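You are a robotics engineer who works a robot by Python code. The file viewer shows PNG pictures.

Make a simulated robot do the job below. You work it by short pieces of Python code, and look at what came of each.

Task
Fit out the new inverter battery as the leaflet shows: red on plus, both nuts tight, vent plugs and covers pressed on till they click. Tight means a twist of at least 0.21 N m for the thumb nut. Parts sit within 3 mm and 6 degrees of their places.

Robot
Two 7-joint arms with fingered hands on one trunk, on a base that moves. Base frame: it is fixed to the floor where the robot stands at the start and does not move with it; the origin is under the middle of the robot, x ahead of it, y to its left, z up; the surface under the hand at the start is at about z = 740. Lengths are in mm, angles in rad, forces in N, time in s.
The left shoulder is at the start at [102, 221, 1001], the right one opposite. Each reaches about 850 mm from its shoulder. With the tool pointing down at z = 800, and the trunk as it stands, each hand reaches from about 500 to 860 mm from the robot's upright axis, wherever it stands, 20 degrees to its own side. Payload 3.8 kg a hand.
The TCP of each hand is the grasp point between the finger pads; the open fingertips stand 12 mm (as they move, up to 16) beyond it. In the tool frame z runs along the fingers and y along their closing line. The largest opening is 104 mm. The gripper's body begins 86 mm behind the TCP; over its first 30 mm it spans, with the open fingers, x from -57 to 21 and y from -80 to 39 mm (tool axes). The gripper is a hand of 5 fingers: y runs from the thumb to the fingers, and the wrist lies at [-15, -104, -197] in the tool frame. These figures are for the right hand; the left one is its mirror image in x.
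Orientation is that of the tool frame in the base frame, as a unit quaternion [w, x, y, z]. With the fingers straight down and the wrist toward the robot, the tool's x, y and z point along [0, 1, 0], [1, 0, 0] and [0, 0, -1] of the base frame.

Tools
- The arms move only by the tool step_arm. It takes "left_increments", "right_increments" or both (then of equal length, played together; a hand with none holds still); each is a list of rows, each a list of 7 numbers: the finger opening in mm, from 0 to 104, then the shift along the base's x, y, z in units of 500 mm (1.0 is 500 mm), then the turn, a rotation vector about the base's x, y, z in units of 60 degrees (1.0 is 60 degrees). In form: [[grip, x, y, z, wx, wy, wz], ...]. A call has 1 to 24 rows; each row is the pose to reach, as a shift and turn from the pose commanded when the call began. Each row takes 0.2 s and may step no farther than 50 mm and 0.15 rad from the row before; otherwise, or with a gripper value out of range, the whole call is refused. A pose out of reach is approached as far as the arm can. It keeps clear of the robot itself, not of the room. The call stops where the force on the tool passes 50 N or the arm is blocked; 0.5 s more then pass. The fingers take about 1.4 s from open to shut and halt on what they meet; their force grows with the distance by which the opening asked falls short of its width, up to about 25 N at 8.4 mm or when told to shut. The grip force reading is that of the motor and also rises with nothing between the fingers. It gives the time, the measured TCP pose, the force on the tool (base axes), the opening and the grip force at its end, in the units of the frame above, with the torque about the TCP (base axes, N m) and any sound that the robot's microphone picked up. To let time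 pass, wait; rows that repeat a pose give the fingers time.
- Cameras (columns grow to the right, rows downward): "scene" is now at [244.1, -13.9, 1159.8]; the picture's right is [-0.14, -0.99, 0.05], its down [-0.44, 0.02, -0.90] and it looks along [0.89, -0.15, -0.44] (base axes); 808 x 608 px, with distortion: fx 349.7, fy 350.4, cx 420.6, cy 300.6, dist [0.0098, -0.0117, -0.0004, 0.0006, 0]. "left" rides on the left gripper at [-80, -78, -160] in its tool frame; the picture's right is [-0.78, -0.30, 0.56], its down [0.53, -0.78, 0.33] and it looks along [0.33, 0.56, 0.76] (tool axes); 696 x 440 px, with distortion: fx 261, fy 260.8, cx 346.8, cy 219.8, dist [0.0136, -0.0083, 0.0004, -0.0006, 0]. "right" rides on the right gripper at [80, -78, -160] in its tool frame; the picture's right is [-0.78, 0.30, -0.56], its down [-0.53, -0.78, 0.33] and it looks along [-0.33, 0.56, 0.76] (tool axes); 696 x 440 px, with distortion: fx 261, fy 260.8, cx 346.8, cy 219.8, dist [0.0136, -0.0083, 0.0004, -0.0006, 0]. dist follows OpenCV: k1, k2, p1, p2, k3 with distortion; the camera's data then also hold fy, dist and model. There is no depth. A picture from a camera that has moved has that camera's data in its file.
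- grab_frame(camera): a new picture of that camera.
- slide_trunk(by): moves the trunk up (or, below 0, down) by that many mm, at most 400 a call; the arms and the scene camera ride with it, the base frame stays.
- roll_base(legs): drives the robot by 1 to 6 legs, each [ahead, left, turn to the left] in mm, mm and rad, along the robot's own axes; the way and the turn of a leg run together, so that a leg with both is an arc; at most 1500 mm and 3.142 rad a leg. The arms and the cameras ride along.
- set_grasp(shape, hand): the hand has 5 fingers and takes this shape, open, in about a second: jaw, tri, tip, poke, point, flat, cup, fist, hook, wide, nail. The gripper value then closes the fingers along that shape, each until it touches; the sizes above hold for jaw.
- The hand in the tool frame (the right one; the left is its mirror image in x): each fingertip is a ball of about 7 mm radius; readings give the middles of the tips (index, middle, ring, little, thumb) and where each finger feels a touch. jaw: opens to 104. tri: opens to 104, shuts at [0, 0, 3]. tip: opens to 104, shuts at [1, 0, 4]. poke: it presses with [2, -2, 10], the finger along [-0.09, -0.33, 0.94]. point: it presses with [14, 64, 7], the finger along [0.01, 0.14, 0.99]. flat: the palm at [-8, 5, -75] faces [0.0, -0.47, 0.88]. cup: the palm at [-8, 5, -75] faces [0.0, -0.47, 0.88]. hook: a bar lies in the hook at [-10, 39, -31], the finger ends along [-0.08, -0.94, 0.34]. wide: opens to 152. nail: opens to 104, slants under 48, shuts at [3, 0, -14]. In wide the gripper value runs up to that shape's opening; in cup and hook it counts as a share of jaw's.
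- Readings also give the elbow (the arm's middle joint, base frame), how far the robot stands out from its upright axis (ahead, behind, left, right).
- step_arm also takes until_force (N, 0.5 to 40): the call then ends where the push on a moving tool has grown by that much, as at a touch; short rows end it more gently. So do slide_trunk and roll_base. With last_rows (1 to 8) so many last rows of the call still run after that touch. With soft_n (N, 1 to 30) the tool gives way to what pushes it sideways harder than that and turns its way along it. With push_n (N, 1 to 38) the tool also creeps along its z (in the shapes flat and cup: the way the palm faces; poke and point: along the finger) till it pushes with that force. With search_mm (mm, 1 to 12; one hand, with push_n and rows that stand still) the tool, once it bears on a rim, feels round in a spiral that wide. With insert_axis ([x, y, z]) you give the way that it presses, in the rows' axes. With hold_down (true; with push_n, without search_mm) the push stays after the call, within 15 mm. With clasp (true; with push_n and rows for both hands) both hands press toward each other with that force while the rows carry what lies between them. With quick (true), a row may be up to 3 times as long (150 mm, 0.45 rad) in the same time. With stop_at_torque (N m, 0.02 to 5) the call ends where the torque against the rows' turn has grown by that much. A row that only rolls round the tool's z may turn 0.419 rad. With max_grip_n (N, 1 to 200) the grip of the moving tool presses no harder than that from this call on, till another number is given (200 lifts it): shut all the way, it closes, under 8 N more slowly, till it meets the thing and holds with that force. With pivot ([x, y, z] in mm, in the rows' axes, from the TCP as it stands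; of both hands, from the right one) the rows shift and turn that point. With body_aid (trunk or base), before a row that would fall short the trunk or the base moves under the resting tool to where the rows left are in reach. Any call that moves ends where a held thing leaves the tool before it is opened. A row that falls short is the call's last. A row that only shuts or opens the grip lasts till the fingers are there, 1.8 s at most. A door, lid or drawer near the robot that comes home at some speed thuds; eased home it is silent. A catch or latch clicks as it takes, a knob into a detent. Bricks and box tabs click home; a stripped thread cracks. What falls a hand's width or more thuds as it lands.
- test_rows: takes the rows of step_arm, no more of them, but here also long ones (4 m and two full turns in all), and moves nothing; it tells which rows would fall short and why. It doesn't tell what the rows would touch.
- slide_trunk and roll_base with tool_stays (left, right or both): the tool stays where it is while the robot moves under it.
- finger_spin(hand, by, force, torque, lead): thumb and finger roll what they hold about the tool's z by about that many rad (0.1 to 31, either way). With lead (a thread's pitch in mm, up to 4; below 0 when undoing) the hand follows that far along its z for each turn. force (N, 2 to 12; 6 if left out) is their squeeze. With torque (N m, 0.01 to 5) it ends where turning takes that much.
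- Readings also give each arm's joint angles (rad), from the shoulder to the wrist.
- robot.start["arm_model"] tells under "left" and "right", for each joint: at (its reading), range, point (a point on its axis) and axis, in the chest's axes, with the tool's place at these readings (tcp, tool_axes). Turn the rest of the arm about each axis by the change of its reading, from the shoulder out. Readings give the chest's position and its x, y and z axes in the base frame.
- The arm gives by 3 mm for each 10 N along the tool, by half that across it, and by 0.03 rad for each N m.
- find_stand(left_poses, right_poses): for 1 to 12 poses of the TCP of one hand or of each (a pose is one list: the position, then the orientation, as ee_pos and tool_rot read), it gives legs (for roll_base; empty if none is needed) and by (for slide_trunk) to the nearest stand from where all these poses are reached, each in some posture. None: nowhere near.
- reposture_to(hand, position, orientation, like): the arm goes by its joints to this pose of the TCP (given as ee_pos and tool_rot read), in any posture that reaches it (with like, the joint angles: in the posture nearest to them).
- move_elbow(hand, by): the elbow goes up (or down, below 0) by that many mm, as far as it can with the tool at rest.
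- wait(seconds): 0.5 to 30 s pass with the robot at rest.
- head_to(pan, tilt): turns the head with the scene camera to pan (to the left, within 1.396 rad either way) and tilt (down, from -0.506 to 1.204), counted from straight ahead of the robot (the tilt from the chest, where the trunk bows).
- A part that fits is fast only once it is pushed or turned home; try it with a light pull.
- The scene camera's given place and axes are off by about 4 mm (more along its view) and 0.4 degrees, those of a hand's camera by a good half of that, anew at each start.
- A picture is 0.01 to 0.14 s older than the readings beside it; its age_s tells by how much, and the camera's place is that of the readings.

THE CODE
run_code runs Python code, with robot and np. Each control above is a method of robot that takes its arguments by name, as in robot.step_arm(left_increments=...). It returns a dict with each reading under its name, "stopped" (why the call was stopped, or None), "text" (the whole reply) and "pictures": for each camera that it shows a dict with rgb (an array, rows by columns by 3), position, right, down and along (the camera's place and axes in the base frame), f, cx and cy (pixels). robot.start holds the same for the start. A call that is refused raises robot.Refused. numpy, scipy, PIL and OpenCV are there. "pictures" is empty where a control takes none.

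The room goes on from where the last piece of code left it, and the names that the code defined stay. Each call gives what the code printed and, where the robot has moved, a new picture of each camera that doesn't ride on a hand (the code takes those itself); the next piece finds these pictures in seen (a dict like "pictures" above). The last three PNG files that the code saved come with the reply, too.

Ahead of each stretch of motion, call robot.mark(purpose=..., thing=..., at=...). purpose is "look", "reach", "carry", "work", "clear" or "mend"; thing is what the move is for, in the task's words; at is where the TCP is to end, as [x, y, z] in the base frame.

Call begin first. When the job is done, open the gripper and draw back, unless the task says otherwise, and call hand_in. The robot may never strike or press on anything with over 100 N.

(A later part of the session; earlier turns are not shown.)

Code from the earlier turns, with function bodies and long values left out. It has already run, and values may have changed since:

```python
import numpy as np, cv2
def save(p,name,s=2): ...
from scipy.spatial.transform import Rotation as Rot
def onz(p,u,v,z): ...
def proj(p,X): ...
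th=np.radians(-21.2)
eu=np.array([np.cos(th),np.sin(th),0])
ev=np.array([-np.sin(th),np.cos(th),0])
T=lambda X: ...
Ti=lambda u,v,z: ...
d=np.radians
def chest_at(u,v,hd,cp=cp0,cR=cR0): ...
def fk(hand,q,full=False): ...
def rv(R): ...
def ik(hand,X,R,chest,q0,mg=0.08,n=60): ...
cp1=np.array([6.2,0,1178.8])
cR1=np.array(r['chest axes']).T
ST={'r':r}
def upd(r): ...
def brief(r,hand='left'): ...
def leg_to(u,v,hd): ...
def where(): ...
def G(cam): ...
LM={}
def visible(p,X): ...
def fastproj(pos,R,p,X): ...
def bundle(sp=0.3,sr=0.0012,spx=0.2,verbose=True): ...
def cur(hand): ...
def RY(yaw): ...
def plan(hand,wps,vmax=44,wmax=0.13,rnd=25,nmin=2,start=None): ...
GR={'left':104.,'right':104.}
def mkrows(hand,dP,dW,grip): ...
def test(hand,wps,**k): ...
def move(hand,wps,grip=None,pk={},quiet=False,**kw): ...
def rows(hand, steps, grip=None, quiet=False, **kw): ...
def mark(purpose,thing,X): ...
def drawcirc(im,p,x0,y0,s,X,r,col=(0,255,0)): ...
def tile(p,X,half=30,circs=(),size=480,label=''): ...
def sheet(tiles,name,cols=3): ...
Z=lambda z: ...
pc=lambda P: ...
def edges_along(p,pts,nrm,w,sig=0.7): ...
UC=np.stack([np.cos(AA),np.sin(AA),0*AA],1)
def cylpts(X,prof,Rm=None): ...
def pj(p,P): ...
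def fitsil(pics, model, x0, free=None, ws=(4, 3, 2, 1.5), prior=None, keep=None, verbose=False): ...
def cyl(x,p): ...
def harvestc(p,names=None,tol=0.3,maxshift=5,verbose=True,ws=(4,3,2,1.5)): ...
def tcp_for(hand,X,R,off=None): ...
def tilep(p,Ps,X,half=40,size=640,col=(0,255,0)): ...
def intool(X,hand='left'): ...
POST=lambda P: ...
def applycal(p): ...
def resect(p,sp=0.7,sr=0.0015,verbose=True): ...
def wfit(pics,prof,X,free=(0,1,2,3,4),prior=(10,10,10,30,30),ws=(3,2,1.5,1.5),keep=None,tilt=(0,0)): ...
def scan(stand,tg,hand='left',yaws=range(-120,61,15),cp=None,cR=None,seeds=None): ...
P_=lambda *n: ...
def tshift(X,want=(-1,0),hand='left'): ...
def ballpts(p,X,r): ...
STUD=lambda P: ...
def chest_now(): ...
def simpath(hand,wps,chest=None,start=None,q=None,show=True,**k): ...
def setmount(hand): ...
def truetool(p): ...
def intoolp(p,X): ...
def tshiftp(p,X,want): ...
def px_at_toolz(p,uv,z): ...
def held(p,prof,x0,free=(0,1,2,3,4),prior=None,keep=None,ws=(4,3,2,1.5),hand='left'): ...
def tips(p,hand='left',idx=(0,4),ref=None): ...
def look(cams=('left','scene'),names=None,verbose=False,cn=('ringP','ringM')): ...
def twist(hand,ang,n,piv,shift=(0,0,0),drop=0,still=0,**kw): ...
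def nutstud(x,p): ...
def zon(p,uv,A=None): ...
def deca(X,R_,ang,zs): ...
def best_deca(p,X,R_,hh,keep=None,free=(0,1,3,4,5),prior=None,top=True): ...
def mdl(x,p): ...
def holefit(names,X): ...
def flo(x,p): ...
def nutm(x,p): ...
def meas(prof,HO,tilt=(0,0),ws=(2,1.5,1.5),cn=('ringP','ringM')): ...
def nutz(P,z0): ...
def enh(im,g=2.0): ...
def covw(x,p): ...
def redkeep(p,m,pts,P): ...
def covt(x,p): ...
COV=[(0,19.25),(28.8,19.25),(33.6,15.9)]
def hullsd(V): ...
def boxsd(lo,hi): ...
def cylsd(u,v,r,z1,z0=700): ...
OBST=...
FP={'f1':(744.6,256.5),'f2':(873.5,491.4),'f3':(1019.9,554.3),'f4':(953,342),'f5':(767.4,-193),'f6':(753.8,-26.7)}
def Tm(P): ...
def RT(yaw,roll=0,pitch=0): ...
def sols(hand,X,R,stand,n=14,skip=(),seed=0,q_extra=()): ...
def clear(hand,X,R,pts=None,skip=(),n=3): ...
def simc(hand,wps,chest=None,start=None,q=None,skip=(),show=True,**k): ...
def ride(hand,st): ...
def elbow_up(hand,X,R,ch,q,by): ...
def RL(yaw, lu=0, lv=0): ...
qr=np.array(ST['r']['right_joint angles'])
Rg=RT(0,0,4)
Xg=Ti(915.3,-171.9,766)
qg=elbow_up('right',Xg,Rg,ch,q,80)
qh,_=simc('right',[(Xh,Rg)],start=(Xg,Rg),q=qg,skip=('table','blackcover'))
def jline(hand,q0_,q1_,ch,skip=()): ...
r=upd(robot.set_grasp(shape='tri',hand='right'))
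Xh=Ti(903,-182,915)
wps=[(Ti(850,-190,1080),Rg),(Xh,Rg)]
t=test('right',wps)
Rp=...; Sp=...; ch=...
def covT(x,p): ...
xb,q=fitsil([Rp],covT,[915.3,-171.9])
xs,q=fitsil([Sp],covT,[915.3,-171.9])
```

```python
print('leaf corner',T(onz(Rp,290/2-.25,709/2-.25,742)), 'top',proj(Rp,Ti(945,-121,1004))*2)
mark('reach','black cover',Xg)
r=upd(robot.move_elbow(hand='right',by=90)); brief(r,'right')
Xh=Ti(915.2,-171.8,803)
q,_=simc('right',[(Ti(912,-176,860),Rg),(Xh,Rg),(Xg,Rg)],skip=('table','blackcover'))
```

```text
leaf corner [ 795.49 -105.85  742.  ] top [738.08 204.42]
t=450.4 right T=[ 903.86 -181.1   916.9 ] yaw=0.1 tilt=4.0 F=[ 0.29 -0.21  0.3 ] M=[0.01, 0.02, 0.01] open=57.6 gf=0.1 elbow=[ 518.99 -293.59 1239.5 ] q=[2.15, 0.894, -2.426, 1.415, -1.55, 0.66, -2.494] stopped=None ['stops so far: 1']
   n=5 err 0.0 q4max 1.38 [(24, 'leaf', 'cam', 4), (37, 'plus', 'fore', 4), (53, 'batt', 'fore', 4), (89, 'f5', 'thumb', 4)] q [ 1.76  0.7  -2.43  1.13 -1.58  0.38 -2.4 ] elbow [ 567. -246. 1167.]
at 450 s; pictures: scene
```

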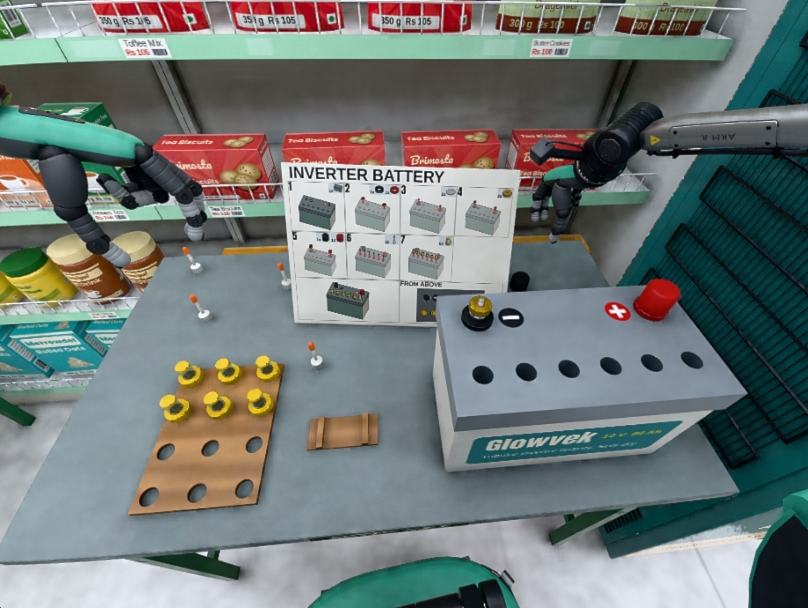

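```python
wps=[(Ti(912,-176,860),Rg),(Xh,Rg)]
t=test('right',wps+[(Xg,Rg)])
if 'every row' in t['text']:
    move('right',wps)
    Rp,Sp=look(('right','scene'),cn=None); setmount('right')
    xb,q=fitsil([Rp],covT,[915.3,-171.9]); print('R',xb,q,intoolp(Rp,Ti(*xb,762.5)))
    save(Rp,'a.png'); print(ST['r']['right_fingertips'])
    # check the camera against the fingertips
    Xt,Rt=truetool(Rp); tp=np.array(ST['r']['right_fingertips'])
    def ball(c,p,r=7):
        v=c-p['position']; v/=np.linalg.norm(v); a=np.cross(v,[0,0,1.]); a/=np.linalg.norm(a); b=np.cross(v,a)
        return c+r*(UC[:,:1]*a+UC[:,1:2]*b)
    sheet([tilep(Rp,[ball(Xt+Rt@tp[i],Rp) for i in (0,1,4)]+covT(xb,Rp),Xt+Z(-15),70,size=900)],'b.png')
```

```text
test 5 every row is in reach
right fingertips at the last pose, as now bent (base frame): [[826.0, -496.0, 759.0], [820.0, -513.0, 759.0], [778.0, -514.0, 820.0], [773.0, -525.0, 828.0], [755.0, -478.0, 765.0]]
t=451.8 right T=[ 914.11 -172.4   801.9 ] yaw=0.1 tilt=4.2 F=[0.34 0.24 0.3 ] M=[0.01, -0.02, 0.01] open=57.6 gf=0.1 elbow=[ 548.63 -274.59 1160.  ] q=[1.691, 0.826, -2.142, 1.196, -1.749, 0.557, -2.442] stopped=None ["right joints allow a turn about the tool's z of: [1.396, 0.0]", 'stops so far: 1']
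R155 no landmarks
right 6 [  80.98  -77.82 -159.28] [0.96 1.31 0.67]
R [ 915.25 -171.28] [(99, 0.38)] [ 0.69  4.16 38.34]
[[9.4, 35.9, 3.6], [-8.3, 36.1, 3.7], [-25.5, -6.8, -54.7], [-37.8, -8.3, -61.6], [-0.4, -37.1, 2.5]]
at 452 s; pictures: scene, a.png, b.png
```

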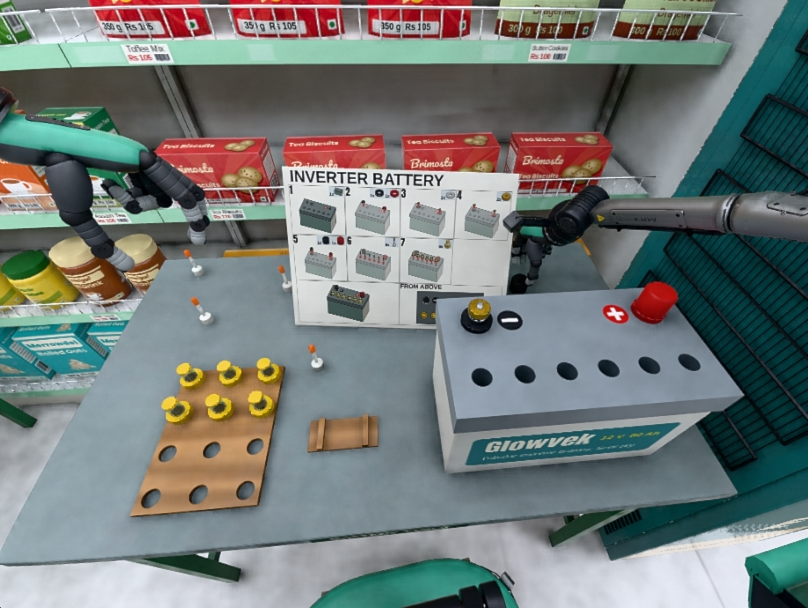

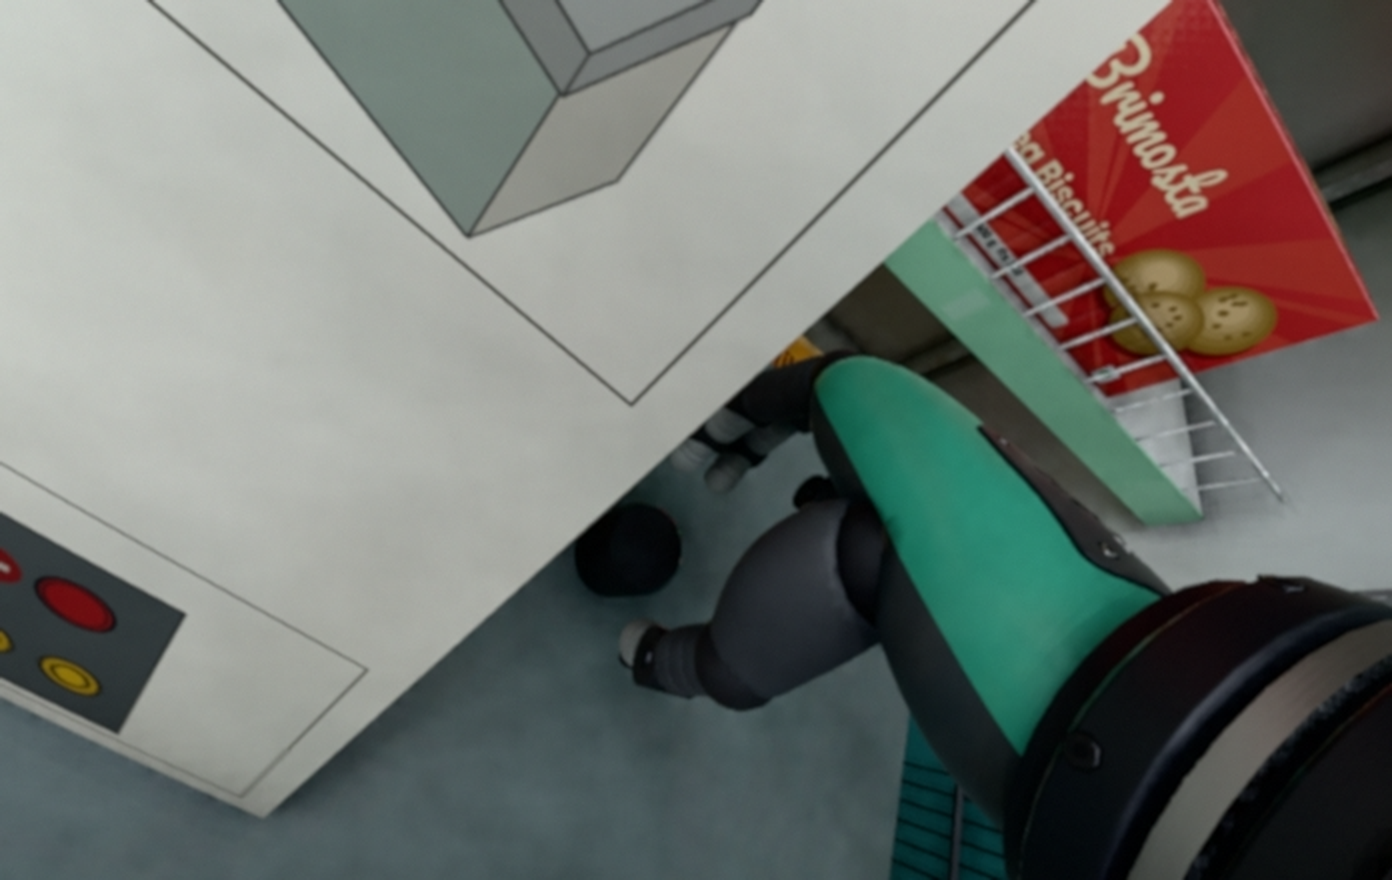

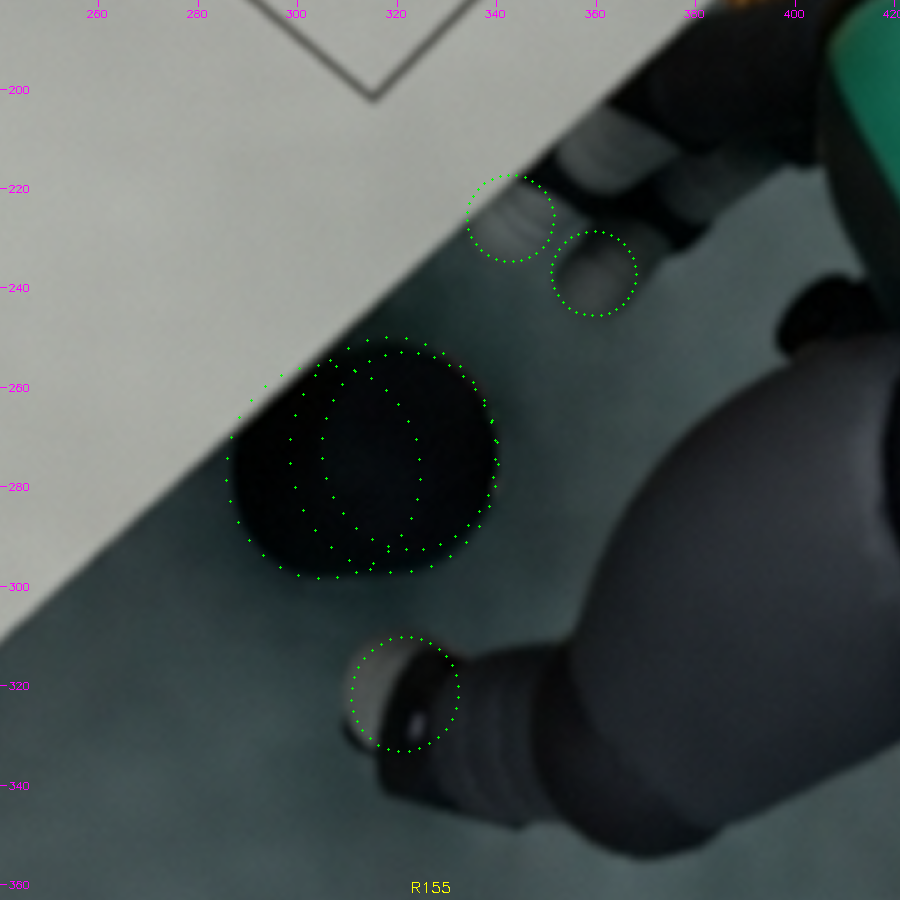

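```python
q,_=simc('right',[(Xg,Rg)],skip=('table','blackcover'))
r=rows('right',[(0.3,0.2,-17),(0.4,0.3,-31),(0.4,0.3,-37.5)])
Rp=G('right'); save(Rp,'a.png',1)
print(clear('right',*cur('right'),fk('right',np.array(r['right_joint angles']),True)[2]@chest_now()[1].T+chest_now()[0],skip=('table','blackcover')))
if not r['stopped'] and np.linalg.norm(r['right_contact_force'])<3:
    r=rows('right',[(0,0,0)]*4,grip=0,max_grip_n=14); print(r['right_fingertips'])
```

```text
n=2 err 0.0 q4max 1.14 [(24, 'leaf', 'cam', 1), (26, 'plus', 'fore', 1), (45, 'batt', 'fore', 1), (89, 'f5', 'thumb', 1)] q [ 1.61  0.77 -2.14  1.11 -1.74  0.49 -2.44] elbow [ 554. -261. 1143.]
t=452.9 right T=[ 915.07 -173.21  765.8 ] yaw=0.1 tilt=4.2 F=[-0.04 -0.45  0.2 ] M=[0.03, 0.02, 0.01] open=57.6 gf=0.1 elbow=[ 556.21 -263.17 1142.7 ] q=[1.602, 0.775, -2.136, 1.105, -1.745, 0.49, -2.445] stopped=None ["right joints allow a turn about the tool's z of: [1.396, 0.0]", 'stops so far: 1']
[(24, 'leaf', 'cam'), (25, 'plus', 'fore'), (44, 'batt', 'fore')]
t=455.0 right T=[ 915.2  -173.27  765.3 ] yaw=0.1 tilt=4.2 F=[-0.2   0.24 -0.1 ] M=[-0.01, 0.0, 0.01] open=29.4 gf=14.2 elbow=[ 553.13 -261.04 1143.  ] q=[1.602, 0.773, -2.136, 1.103, -1.747, 0.489, -2.445] stopped=None ["right joints allow a turn about the tool's z of: [1.396, 0.0]", 'stops so far: 1']
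    right_touch [[6.7, 16.6, 5.5], [-5.5, 16.5, 3.7], None, None, [0.1, -19.7, 1.2]]
[[8.8, 21.4, 4.1], [-8.5, 20.2, 3.7], [-25.2, -7.7, -61.2], [-36.4, -7.1, -67.5], [-0.1, -24.5, 3.7]]
at 455 s; pictures: scene, a.png
```

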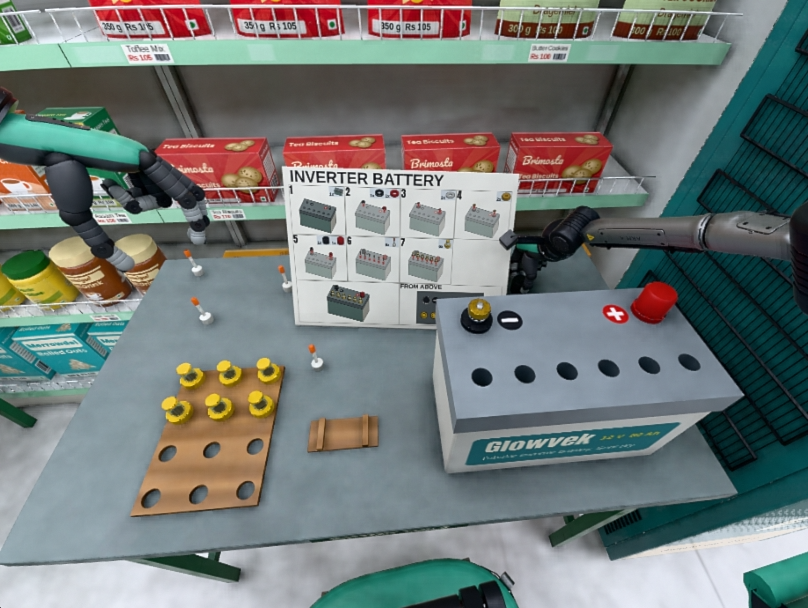

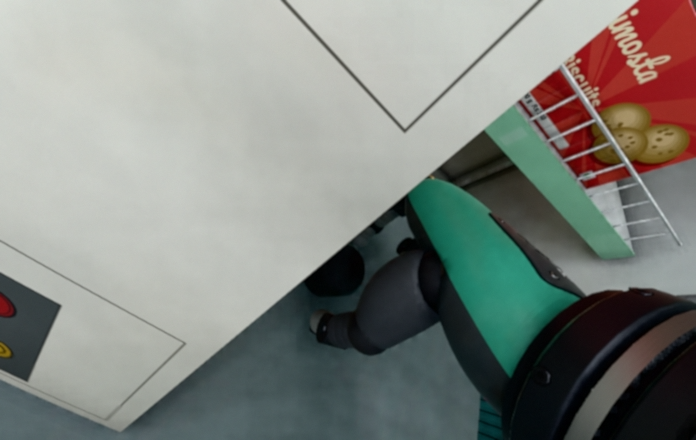

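```python
X0,R=cur('right'); Rc=RT(-15,0,4)
Xh=Ti(666.7,3.7,1016.5)-Rc@np.array([0.3,-1.3,0])
wps=[(Ti(912,-176,830),None),(Ti(850,-178,985),None),(Ti(730,-75,1042),Rc),(Xh+Z(22),Rc),(Xh,Rc)]
q,_=simc('right',wps,skip=('table','blackcover'),rnd=22)
t=test('right',wps,rnd=22)
def darkkeep(p,m,pts,P):
    cen=pts.mean(0); dd=cen-pts; dd/=np.linalg.norm(dd,axis=1,keepdims=True); a=np.round(pts+2.5*dd).astype(int); b=np.round(pts-2.5*dd).astype(int)
    H,W=p['rgb'].shape[:2]; f=lambda a:p['rgb'][np.clip(a[:,1],0,H-1),np.clip(a[:,0],0,W-1)].astype(float).mean(1)
    return (f(a)<45)&(f(b)>f(a)+22)
if 'every row' in t['text']:
    mark('carry','black cover',Xh)
    move('right',wps,pk=dict(rnd=22))
    Rp,Sp=look(('right','scene'),cn=None,verbose=True); setmount('right')
    x,q,Ps=wfit([Rp,Sp],COV,Ti(666.7,3.7,991),prior=(10,10,3,20,20),keep=darkkeep,ws=(4,3,2,1.5)); print(x,q,intoolp(Rp,Ti(*x[:3])))
    Xc=Ti(*x[:3])
    sheet([tilep(Rp,Ps,Xc,55),tilep(Sp,Ps,Xc,55)],'a.png',2)
```

```text
n=14 err 0.2 q4max 2.37 [(20, 'minus', 'tip', 13), (29, 'leaf', 'w', 0), (36, 'plus', 'fore', 0), (59, 'batt', 'fore', 0)] q [ 2.28  0.96 -2.    2.37 -1.86  1.47 -1.38] elbow [ 498. -304. 1273.]
test 14 every row is in reach
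right fingertips at the last pose, as now bent (base frame): [[645.0, -242.0, 1010.0], [634.0, -256.0, 1010.0], [606.0, -256.0, 1077.0], [600.0, -265.0, 1083.0], [603.0, -222.0, 1014.0]]
t=458.2 right T=[ 667.84    5.69 1016.5 ] yaw=-15.2 tilt=3.7 F=[-0.21 -0.29 -0.4 ] M=[0.01, 0.0, 0.02] open=29.1 gf=13.8 elbow=[ 498.03 -303.43 1271.  ] q=[2.302, 0.944, -2.007, 2.375, -1.848, 1.473, -1.37] stopped=None ["right joints allow a turn about the tool's z of: [4.887, -1.047]", 'stops so far: 1']
    right_touch [[6.9, 14.8, 4.0], [-5.4, 15.8, 3.9], None, None, [0.9, -20.7, 2.2]]
R158 h1:[-1.4 -1.2] r12.1 e0.05; h2:[-1.4 -1.1] r12.0 e0.10; h3:[-1.3 -0.9] r11.9 e0.08; h4:[-1.2 -0.6] r11.9 e0.14; h5:[-1.1 -0.4] r11.8 e0.20
resect R158 5 [-0.73 -1.87 -0.52] [0.   0.05 0.05] rms 0.05
S159 h1:[-0.  -0.2] r12.2 e0.08; h2:[-0.  -0.3] r12.3 e0.12; h3:[ 0.  -0.3] r12.2 e0.08; h4:[-0.2 -0.3] r12.3 e0.10; h5:[-0.  -0.4] r12.2 e0.09; h6:[-0.1 -0.4] r12.2 e0.08; minus:[ 0.2 -0.4] r16.8 e0.09; plus:[ 0.1 -0.4] r16.6 e0.19; t00:[-0.   0.1] r12.6 e0.09; t01:[-0.   0.3] r12.6 e0.08; t02:[-0.1  0.2] r12.6 e0.10; t10:[0. 0.] r12.4 e0.08; t11:[0.  0.1] r12.4 e0.09; t12:[-0.   0.2] r12.5 e0.09
resect S159 14 [-0.22  0.11  0.44] [-0.    0.01 -0.01] rms 0.04
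right 8 [  80.76  -77.96 -159.21] [0.98 1.16 0.59]
[665.6    6.34 991.45  -1.15   2.08] [(64, 0.2), (82, 0.13)] [-0.17 -1.27 25.58]
at 458 s; pictures: scene, a.png
```

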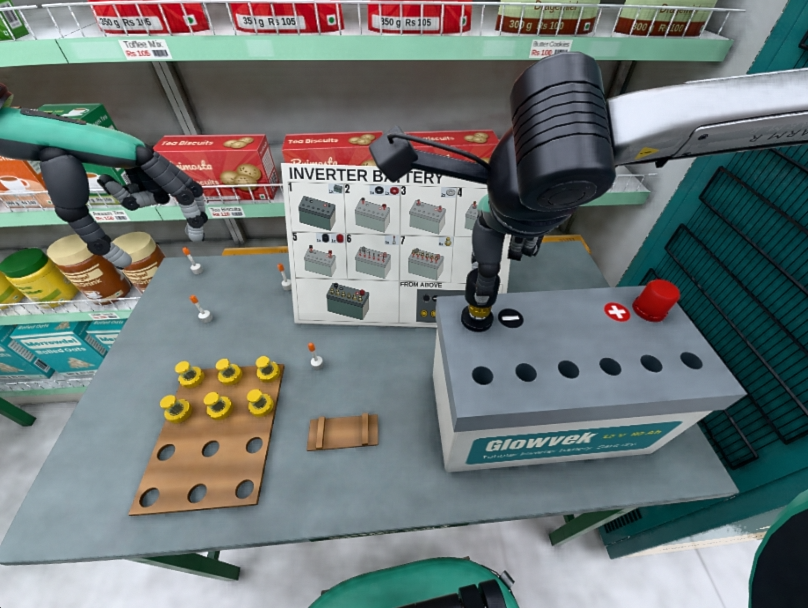

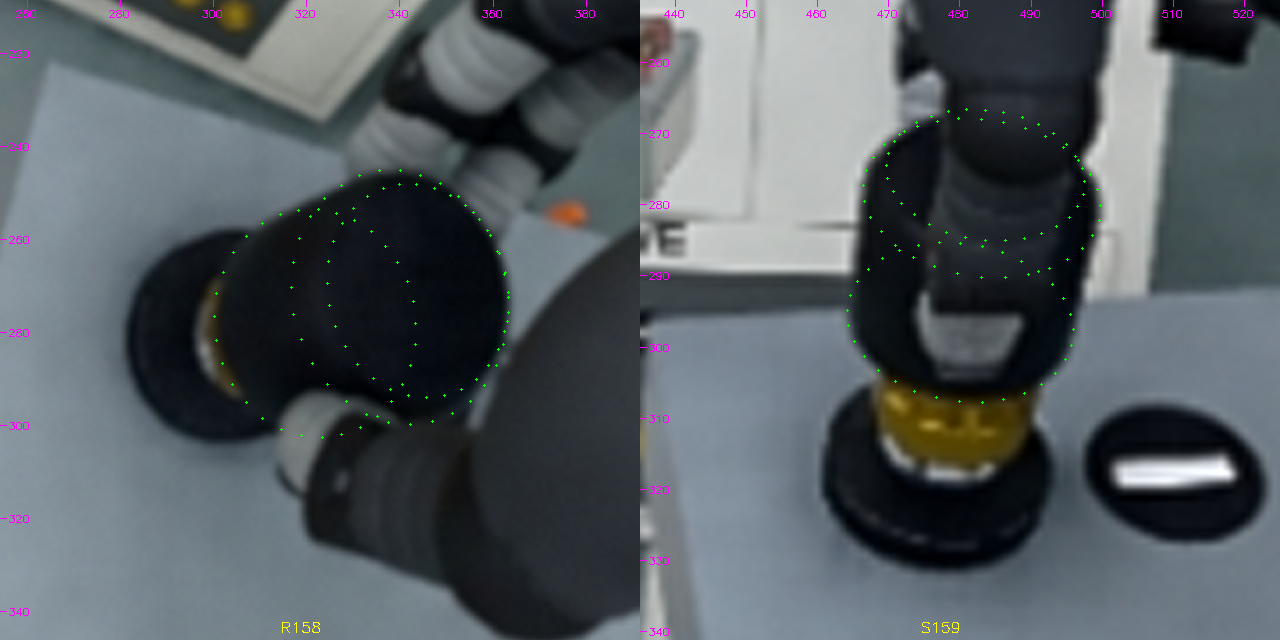

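```python
def nudge(hand,steps,tilt=(0,0),piv=None,grip=None,quiet=False,**kw):
    # steps: table shifts of the point piv (base frame); tilt: degrees about u and v, done in the first rows
    if grip is not None: GR[hand]=grip
    X0,R=cur(hand); w=eu*d(tilt[0])+ev*d(tilt[1]); a=np.zeros(3) if piv is None else X0-piv
    n=max(1,int(np.ceil(np.linalg.norm(w)/0.1))); dP=[];dW=[]
    for i,s in enumerate(steps):
        wi=w*min(1,(i+1)/n); dP.append(Ti(*s)+Rot.from_rotvec(wi).apply(a)-a); dW.append(wi)
    r=upd(robot.step_arm(**{hand+'_increments':mkrows(hand,np.array(dP),np.array(dW),None)},**kw))
    if not quiet: brief(r,hand)
    return r
nudge('right',[(1.2,-1.4,-6),(1.2,-1.4,-11)],tilt=(0.9,-1.8),piv=Xc)
Rp,Sp=look(('right','scene'),cn=None)
x,q,Ps=wfit([Rp,Sp],COV,Ti(666.7,3.7,980.5),prior=(10,10,3,20,20),keep=darkkeep,ws=(4,3,2,1.5)); print(x,q,intoolp(Rp,Ti(*x[:3])))
Xc=Ti(*x[:3])
sheet([tilep(Rp,Ps,Xc,55),tilep(Sp,Ps,Xc,55)],'a.png',2)
```

```text
t=459.0 right T=[ 668.32    3.63 1006.  ] yaw=-15.1 tilt=2.8 F=[-0.08 -0.35 -1.1 ] M=[-0.02, 0.01, -0.01] open=29.1 gf=13.7 elbow=[ 496.91 -306.34 1266.5 ] q=[2.281, 0.969, -2.032, 2.407, -1.92, 1.454, -1.337] stopped=None ["right joints allow a turn about the tool's z of: [4.887, -1.047]", 'stops so far: 1']
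    right_touch [[8.4, 16.1, 4.7], [-6.4, 16.0, 4.1], None, None, [1.4, -21.1, 1.4]]
[666.05   3.94 980.17  -0.52  -0.56] [(53, 0.14), (67, 0.15)] [-0.61 -0.94 25.64]
at 459 s; pictures: scene, a.png
```

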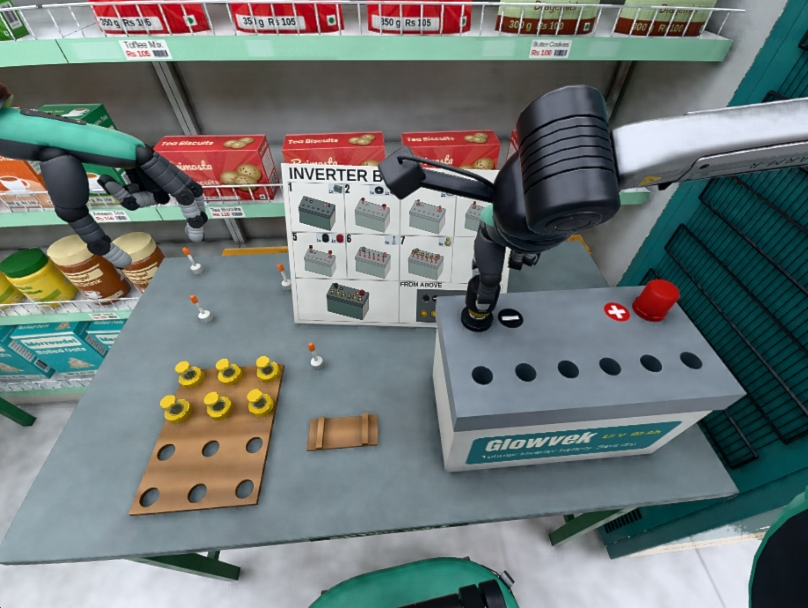

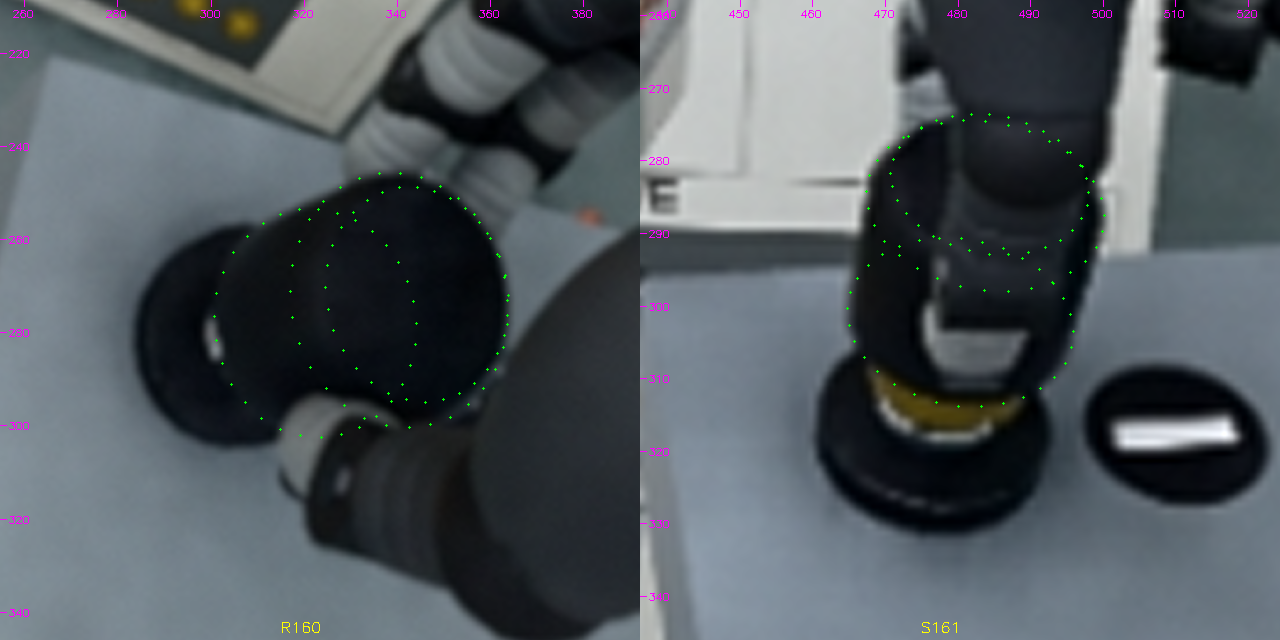

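```python
mark('work','black cover',Ti(668.8,3.4,978))
r=rows('right',[(.6,-.2,z) for z in (-2,-6,-10,-14,-18,-22,-25,-28,-30.5)],until_force=5)
Rp,Sp=look(('right','scene'),cn=None)
Xt,Rt=truetool(Rp)
x,q,Ps=wfit([Rp,Sp],COV,Xt+Rt@np.array([-.5,-1,25.6]),prior=(10,10,3,20,20),keep=darkkeep); print(x,q,intoolp(Rp,Ti(*x[:3])))
Xc=Ti(*x[:3])+Z(8)
sheet([tilep(Rp,Ps,Xc,50),tilep(Sp,Ps,Xc,50)],'a.png',2)
```

```text
t=461.5 right T=[668.5    3.16 977.8 ] yaw=-15.1 tilt=2.8 F=[-0.52 -0.31  1.5 ] M=[0.02, 0.0, -0.01] open=28.9 gf=14.4 elbow=[ 503.39 -304.25 1256.1 ] q=[2.22, 0.96, -2.07, 2.412, -2.011, 1.428, -1.297] stopped=stopped in row 9 (right hand): the force on the tool changed by as much as was asked; the commanded pose now lies on the row's line, as far along as the tool got ["right joints allow a turn about the tool's z of: [4.887, -1.047]", 'heard: snap', 'stops so far: 1', "stopped in row 9 (right hand): the force on the tool changed by as much as was asked; the commanded pose now lies on the row's line, as far along as the tool got"]
    right_touch [[6.9, 15.6, 3.7], [-5.8, 15.5, 3.5], None, None, [-0.5, -20.3, 1.6]]
[668.08   5.24 952.07   5.1   -1.85] [(50, 0.16), (47, 0.39)] [ 1.15 -0.37 26.02]
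at 462 s; pictures: scene, a.png
```

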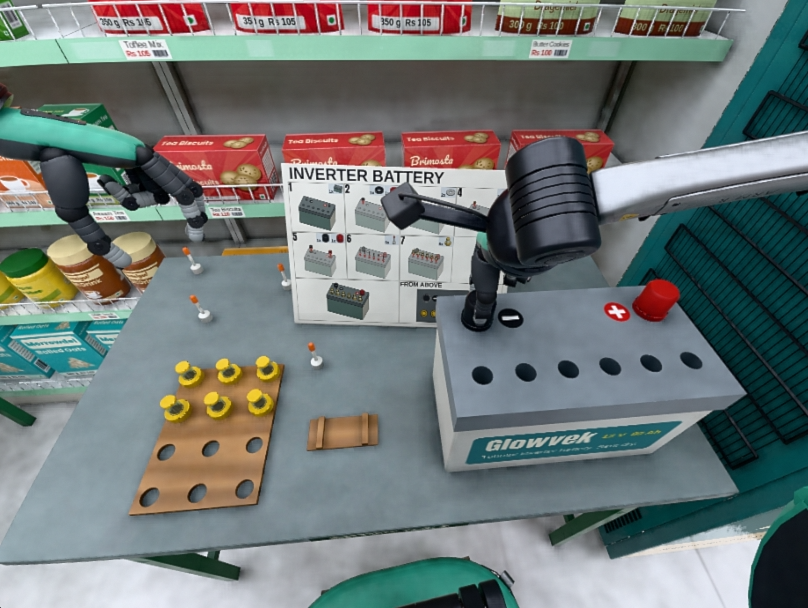

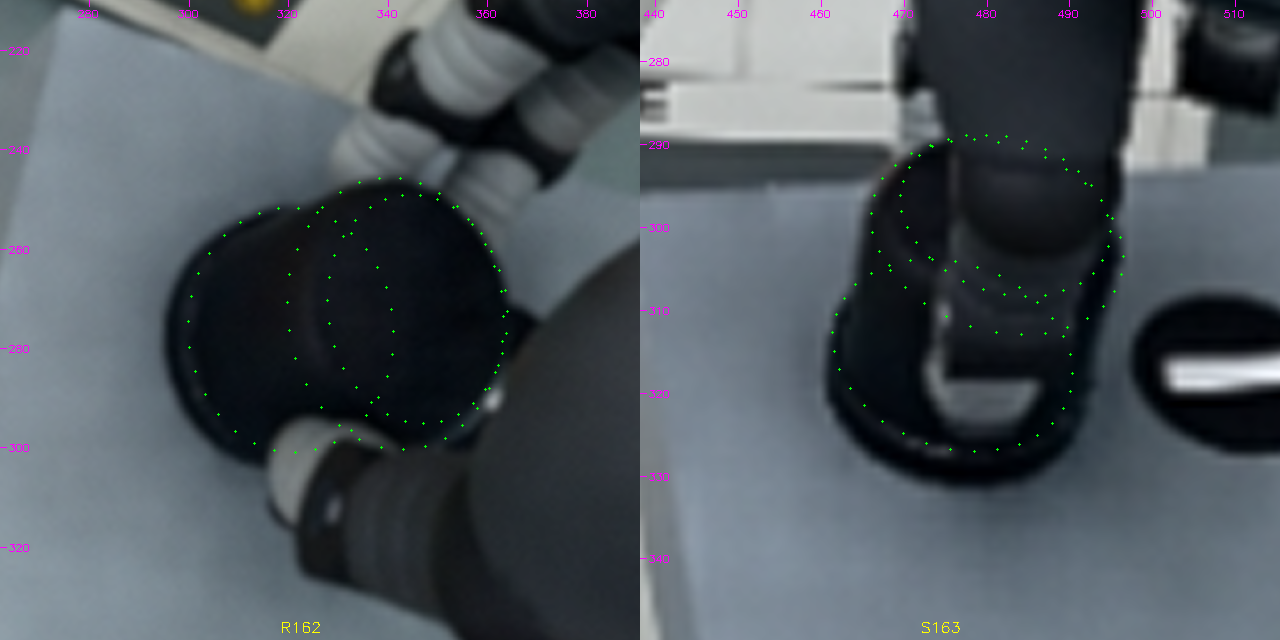

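```python
r=rows('right',[(0,0,1.4)]*3)
print([l for l in r['text'].split('\n') if 'right' in l and 'force' in l])
```

```text
t=462.3 right T=[668.31   3.09 978.  ] yaw=-15.1 tilt=2.8 F=[ 0.36  1.   -0.6 ] M=[-0.01, 0.01, 0.0] open=28.6 gf=13.7 elbow=[ 503.39 -304.25 1256.1 ] q=[2.222, 0.96, -2.07, 2.414, -2.009, 1.429, -1.295] stopped=None ["right joints allow a turn about the tool's z of: [4.887, -1.047]", 'stops so far: 1']
    right_touch [[8.0, 16.5, 5.8], [-6.0, 16.1, 3.7], None, None, [-0.5, -19.6, 2.5]]
['right_contact_force: [0.7, 0.8, -0.6]', 'right_mean force: [1.21, -0.86, -1.14]', 'right_grip_force: 13.7']
at 462 s; pictures: scene
```

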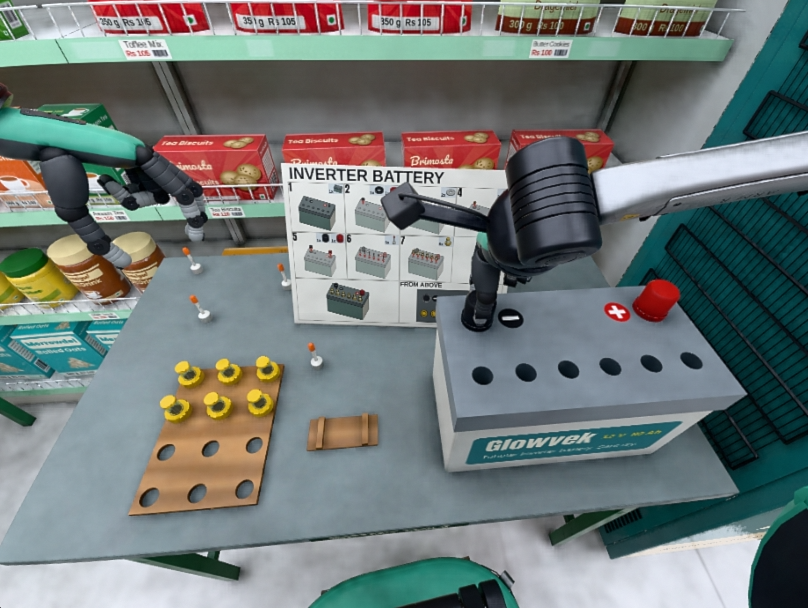

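```python
OBST.pop('blackcover')
ql=np.array(ST['r']['left_joint angles'])
HOLE={k:T(LM[k]) for k in ('h1','h2','h3','h4','h5','h6')}
def tryik(X,R,ch,sk,seeds=None):
    best=None
    for s in seeds or [ql]:
        q,e,er,pts=ik('left',X,R,ch,s,mg=0.06); e=max(e,er*250)
        if best is None or e<best[0]: best=(e,q,pts)
    e,q,pts=best
    return (f"ok q4={q[3]:.2f} {clear('left',X,R,pts,skip=sk,n=1)[0]}" if e<1 else f'X{e:.0f}')
q_a=np.array([1.306,1.449,-1.674,1.613,0.984,-0.564,0.822])
for st in [(250,85,-22),(255,70,-22),(250,60,-20),(250,100,-26),(250,85,-28)]:
    ch=chest_at(st[0],st[1],th+d(st[2]),cp1,cR1); print(st)
    print('  f5',[tryik(Ti(*FP['f5'],803),RT(y,r_),ch,('table','f5')) for y,r_ in ((-90,-15),(-85,-20),(-100,-15))])
    print('  f3',[(y,r_,tryik(Ti(*FP['f3'],803),RT(y,r_),ch,('table','f3'),[q_a])) for y,r_ in ((0,0),(20,0),(0,15),(-20,20),(-45,20))])
    print('  f4',[(y,r_,tryik(Ti(*FP['f4'],803),RT(y,r_),ch,('table','f4'),[q_a])) for y,r_ in ((-30,0),(-45,0),(-60,0),(-45,-10))])
    print('  h1',[(y,r_,tryik(Ti(*HOLE['h1'][:2],980),RT(y,r_),ch,('batt',))) for y,r_ in ((-90,-20),(-100,0),(-120,0),(-135,0))])
    print('  h2',[(y,r_,tryik(Ti(*HOLE['h2'][:2],980),RT(y,r_),ch,('batt',))) for y,r_ in ((-60,0),(-90,0),(-110,0))])
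```

```text
(250, 85, -22)
  f5 ["ok q4=0.57 (11, 'batt', 'cam')", "ok q4=0.51 (18, 'batt', 'cam')", 'X8']
  f3 [(0, 0, 'X15'), (20, 0, 'X6'), (0, 15, 'X1'), (-20, 20, 'X1'), (-45, 20, 'X19')]
  f4 [(-30, 0, "ok q4=1.23 (7, 'leaf', 'fing')"), (-45, 0, "ok q4=1.06 (2, 'leaf', 'fing')"), (-60, 0, "ok q4=0.84 (-1, 'leaf', 'fing')"), (-45, -10, "ok q4=0.79 (6, 'leaf', 'fing')")]
  h1 [(-90, -20, "ok q4=2.22 (13, 'minus', 'fing')"), (-100, 0, "ok q4=2.37 (34, 'minus', 'fing')"), (-120, 0, "ok q4=2.23 (37, 'minus', 'fing')"), (-135, 0, "ok q4=2.13 (40, 'minus', 'thumb')")]
  h2 [(-60, 0, "ok q4=2.43 (38, 'minus', 'fing')"), (-90, 0, "ok q4=2.31 (43, 'minus', 'fing')"), (-110, 0, "ok q4=2.19 (44, 'minus', 'thumb')")]
(255, 70, -22)
  f5 ["ok q4=0.74 (11, 'batt', 'cam')", "ok q4=0.70 (18, 'batt', 'cam')", 'X1']
  f3 [(0, 0, 'X17'), (20, 0, 'X7'), (0, 15, 'X2'), (-20, 20, 'X3'), (-45, 20, 'X21')]
  f4 [(-30, 0, "ok q4=1.23 (7, 'leaf', 'fing')"), (-45, 0, "ok q4=1.07 (2, 'leaf', 'fing')"), (-60, 0, "ok q4=0.84 (-1, 'leaf', 'fing')"), (-45, -10, "ok q4=0.79 (6, 'leaf', 'fing')")]
  h1 [(-90, -20, "ok q4=2.26 (13, 'minus', 'fing')"), (-100, 0, "ok q4=2.41 (34, 'minus', 'fing')"), (-120, 0, "ok q4=2.28 (37, 'minus', 'fing')"), (-135, 0, "ok q4=2.18 (40, 'minus', 'thumb')")]
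  h2 [(-60, 0, 'X6'), (-90, 0, "ok q4=2.37 (43, 'minus', 'fing')"), (-110, 0, "ok q4=2.24 (44, 'minus', 'thumb')")]
(250, 60, -20)
  f5 ["ok q4=0.67 (11, 'batt', 'cam')", "ok q4=0.62 (18, 'batt', 'cam')", 'X4']
  f3 [(0, 0, 'X26'), (20, 0, 'X16'), (0, 15, 'X11'), (-20, 20, 'X12'), (-45, 20, 'X30')]
  f4 [(-30, 0, "ok q4=1.15 (7, 'leaf', 'fing')"), (-45, 0, "ok q4=0.97 (2, 'leaf', 'fing')"), (-60, 0, "ok q4=0.70 (-1, 'leaf', 'fing')"), (-45, -10, "ok q4=0.64 (6, 'leaf', 'fing')")]
  h1 [(-90, -20, "ok q4=2.23 (13, 'minus', 'fing')"), (-100, 0, "ok q4=2.39 (34, 'minus', 'fing')"), (-120, 0, "ok q4=2.25 (37, 'minus', 'fing')"), (-135, 0, "ok q4=2.15 (40, 'minus', 'thumb')")]
  h2 [(-60, 0, 'X3'), (-90, 0, "ok q4=2.35 (43, 'minus', 'fing')"), (-110, 0, "ok q4=2.22 (44, 'minus', 'thumb')")]
(250, 100, -26)
  f5 ["ok q4=0.66 (11, 'batt', 'cam')", "ok q4=0.62 (18, 'batt', 'cam')", 'X5']
  f3 [(0, 0, 'X6'), (20, 0, "ok q4=0.57 (64, 'shelf', 'fing')"), (0, 15, "ok q4=0.66 (66, 'shelf', 'fing')"), (-20, 20, "ok q4=0.66 (67, 'shelf', 'fing')"), (-45, 20, 'X10')]
  f4 [(-30, 0, "ok q4=1.31 (7, 'leaf', 'fing')"), (-45, 0, "ok q4=1.16 (2, 'leaf', 'fing')"), (-60, 0, "ok q4=0.96 (-1, 'leaf', 'fing')"), (-45, -10, "ok q4=0.92 (6, 'leaf', 'fing')")]
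  h1 [(-90, -20, "ok q4=2.25 (13, 'minus', 'fing')"), (-100, 0, "ok q4=2.40 (34, 'minus', 'fing')"), (-120, 0, "ok q4=2.26 (37, 'minus', 'fing')"), (-135, 0, "ok q4=2.16 (40, 'minus', 'thumb')")]
  h2 [(-60, 0, "ok q4=2.44 (38, 'minus', 'fing')"), (-90, 0, "ok q4=2.33 (43, 'minus', 'fing')"), (-110, 0, "ok q4=2.21 (44, 'minus', 'thumb')")]
(250, 85, -28)
  f5 ["ok q4=0.85 (11, 'batt', 'cam')", "ok q4=0.82 (18, 'batt', 'cam')", "ok q4=0.60 (19, 'batt', 'cam')"]
  f3 [(0, 0, 'X9'), (20, 0, "ok q4=0.51 (64, 'shelf', 'fing')"), (0, 15, "ok q4=0.62 (66, 'shelf', 'fing')"), (-20, 20, "ok q4=0.61 (67, 'shelf', 'fing')"), (-45, 20, 'X13')]
  f4 [(-30, 0, "ok q4=1.31 (7, 'leaf', 'fing')"), (-45, 0, "ok q4=1.16 (2, 'leaf', 'fing')"), (-60, 0, "ok q4=0.96 (-1, 'leaf', 'fing')"), (-45, -10, "ok q4=0.92 (6, 'leaf', 'fing')")]
  h1 [(-90, -20, "ok q4=2.31 (13, 'minus', 'fing')"), (-100, 0, "ok q4=2.45 (34, 'minus', 'fing')"), (-120, 0, "ok q4=2.32 (37, 'minus', 'fing')"), (-135, 0, "ok q4=2.22 (40, 'minus', 'thumb')")]
  h2 [(-60, 0, 'X10'), (-90, 0, "ok q4=2.40 (43, 'minus', 'fing')"), (-110, 0, "ok q4=2.28 (44, 'minus', 'thumb')")]
at 462 s; pictures: none, as the robot has not moved
```

```python
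SC=(247,103,-29); chC=chest_at(SC[0],SC[1],th+d(SC[2]),cp1,cR1)
print('  f5',[tryik(Ti(*FP['f5'],803),RT(y,r_),chC,('table','f5')) for y,r_ in ((-90,-15),(-85,-20),(-100,-15))])
print('  f3',[(y,r_,tryik(Ti(*FP['f3'],803),RT(y,r_),chC,('table','f3'),[q_a])) for y,r_ in ((0,0),(20,0),(0,10),(-20,20))])
print('  h1',[(y,r_,tryik(Ti(*HOLE['h1'][:2],975),RT(y,r_),chC,('batt',))) for y,r_ in ((-90,-20),(-100,0),(-120,0))])
X0,R=cur('right'); x_,y_,h_=ST['r']['robot x, y, heading']
Xp=np.array([x_,y_,0])+Rot.from_euler('z',h_).apply([450,-200,1370]); Rpk=RY(5)
wps=[(X0+Z(70),None),(Xp,Rpk)]; print(T(Xp))
q,s1=simc('right',wps,skip=('minus',))
Rz=Rot.from_euler('z',th+d(SC[2])-h_).as_matrix(); XC=Ti(SC[0],SC[1],0)+Rz@(Xp-[x_,y_,0]); pts=fk('right',q,True)[2]@chC[1].T+chC[0]
print(T(XC),T(pts[3]),clear('right',XC,Rz@Rpk,pts))
t=test('right',wps)
if 'every row' in t['text']:
    mark('clear','black cover',Xp)
    rows('right',[(0,0,-.5)]*2,grip=54,quiet=True); print(ST['r']['right_opening'])
    move('right',wps)
```

```text
f5 ["ok q4=0.75 (11, 'batt', 'cam')", "ok q4=0.72 (18, 'batt', 'cam')", "ok q4=0.45 (19, 'batt', 'cam')"]
  f3 [(0, 0, 'X4'), (20, 0, "ok q4=0.62 (64, 'shelf', 'fing')"), (0, 10, "ok q4=0.62 (66, 'shelf', 'fing')"), (-20, 20, "ok q4=0.71 (67, 'shelf', 'fing')")]
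  h1 [(-90, -20, "ok q4=2.28 (8, 'minus', 'fing')"), (-100, 0, "ok q4=2.42 (29, 'minus', 'fing')"), (-120, 0, "ok q4=2.29 (32, 'minus', 'fing')")]
[ 714.84  -35.91 1370.  ]
   n=11 err 0.0 q4max 2.41 [(43, 'batt', 'tip', 0), (100, 'cooler', 'upper', 3), (167, 'plus', 'fing', 0), (192, 'f6', 'tip', 0)] q [ 2.65  0.78 -1.64  1.49 -1.36  1.75 -2.41] elbow [ 462. -268. 1360.]
[ 543.62 -290.09 1370.  ] [ 205.46 -337.   1361.75] [(116, 'cooler', 'fing'), (368, 'batt', 'upper'), (386, 'plus', 'tip')]
test 11 every row is in reach
right fingertips at the last pose, as now bent (base frame): [[676.0, -290.0, 1367.0], [670.0, -307.0, 1367.0], [641.0, -315.0, 1436.0], [638.0, -327.0, 1442.0], [629.0, -286.0, 1368.0]]
54.5
t=467.7 right T=[ 714.37  -37.4  1369.6 ] yaw=4.9 tilt=0.3 F=[0.75 0.83 0.7 ] M=[0.03, 0.02, -0.01] open=54.0 gf=0.1 elbow=[ 462.29 -269.89 1354.4 ] q=[2.648, 0.784, -1.625, 1.497, -1.365, 1.754, -2.407] stopped=None ["right joints allow a turn about the tool's z of: [1.222, -0.524]", 'stops so far: 1']
at 468 s; pictures: scene
```

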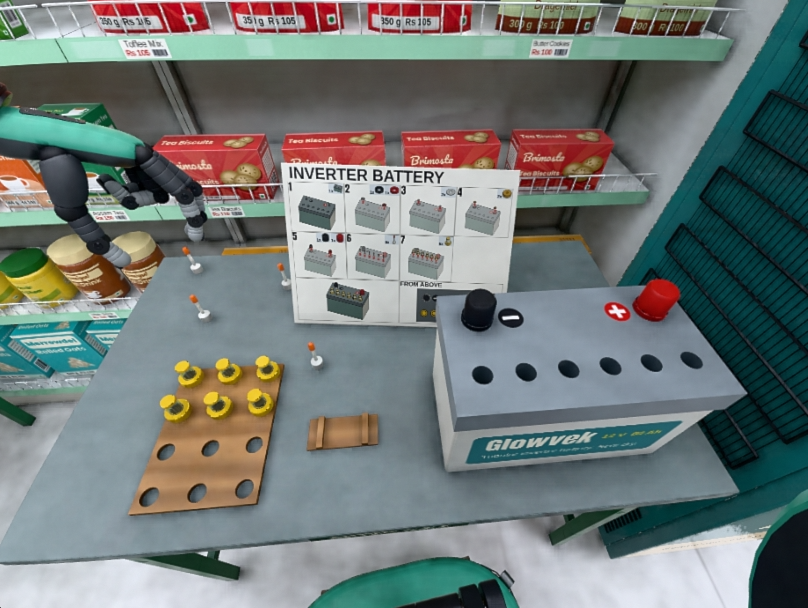

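```python
Sp,Rp=look(('scene','right'),cn=None)
sheet([tilep(p,[cylpts(Ti(666.7,3.7,952.7),COV)],Ti(666.7,3.7,965),45) for p in (Sp,Rp)]+[tilep(p,[cylpts(Ti(666.3,-236.5,952.7),COV)],Ti(666.3,-236.5,965),45) for p in (Sp,)],'a.png')
lg=leg_to(*SC); print(lg)
mark('reach','float',Ti(*FP['f6'],803))
r=upd(robot.roll_base(legs=[lg])); brief(r,'left'); where()
r=upd(robot.head_to(pan=0.42,tilt=0.72))
Lp,Sp=look(('left','scene'),cn=None,verbose=True); save(Lp,'b.png')
```

```text
[2.732007511459577, -17.58086168437994, -0.6011552845011535]
t=469.8 left T=[ 747.65   43.83 1070.2 ] yaw=-88.0 tilt=14.8 F=[-0.61  0.19 -0.3 ] M=[-0.02, -0.01, 0.03] open=54.1 gf=0.0 elbow=[ 644.86  421.1  1160.7 ] q=[1.525, 1.119, -1.133, 1.758, 2.014, -1.346, -0.311] stopped=None ['stops so far: 1']
base [249.6  100.35   0.  ] -28.876511294433953 chest [270.5, 2.1, 1175.2] [547.0, 375.0, 545.0, 474.0]
L166 h1:[ 1.  -0.1] r12.2 e0.07; h2:[ 1. -0.] r12.1 e0.08; h3:[1.  0.3] r12.1 e0.09; h4:[1.  0.6] r12.0 e0.09; h5:[1.  0.7] r12.0 e0.16; h6:[1.2 1.1] r11.8 e0.22; minus:[ 0.5 -0. ] r16.8 e0.12; plus:[0.4 0.4] r16.3 e0.22
resect L166 8 [-0.06 -0.01 -1.18] [ 0.04  0.05 -0.03] rms 0.08
S167 h1:[ 0.2 -0. ] r12.2 e0.07; h2:[0.3 0.1] r12.3 e0.10; h3:[ 0.1 -0. ] r12.2 e0.09; h4:[ 0.2 -0.1] r12.3 e0.07; h5:[ 0.  -0.1] r12.2 e0.08; h6:[ 0.1 -0.3] r12.2 e0.11; minus:[ 0.3 -0.1] r16.8 e0.10; plus:[ 0.3 -0.2] r16.6 e0.19; t00:[0.  0.3] r12.5 e0.10; t01:[0.1 0.4] r12.6 e0.08; t10:[-0.   0.5] r12.5 e0.09; t11:[0.2 0.3] r12.5 e0.14; t12:[0.1 0.4] r12.4 e0.13
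resect S167 13 [0.17 0.26 0.35] [ 0.01 -0.01 -0.01] rms 0.05
at 471 s; pictures: scene, a.png, b.png
```

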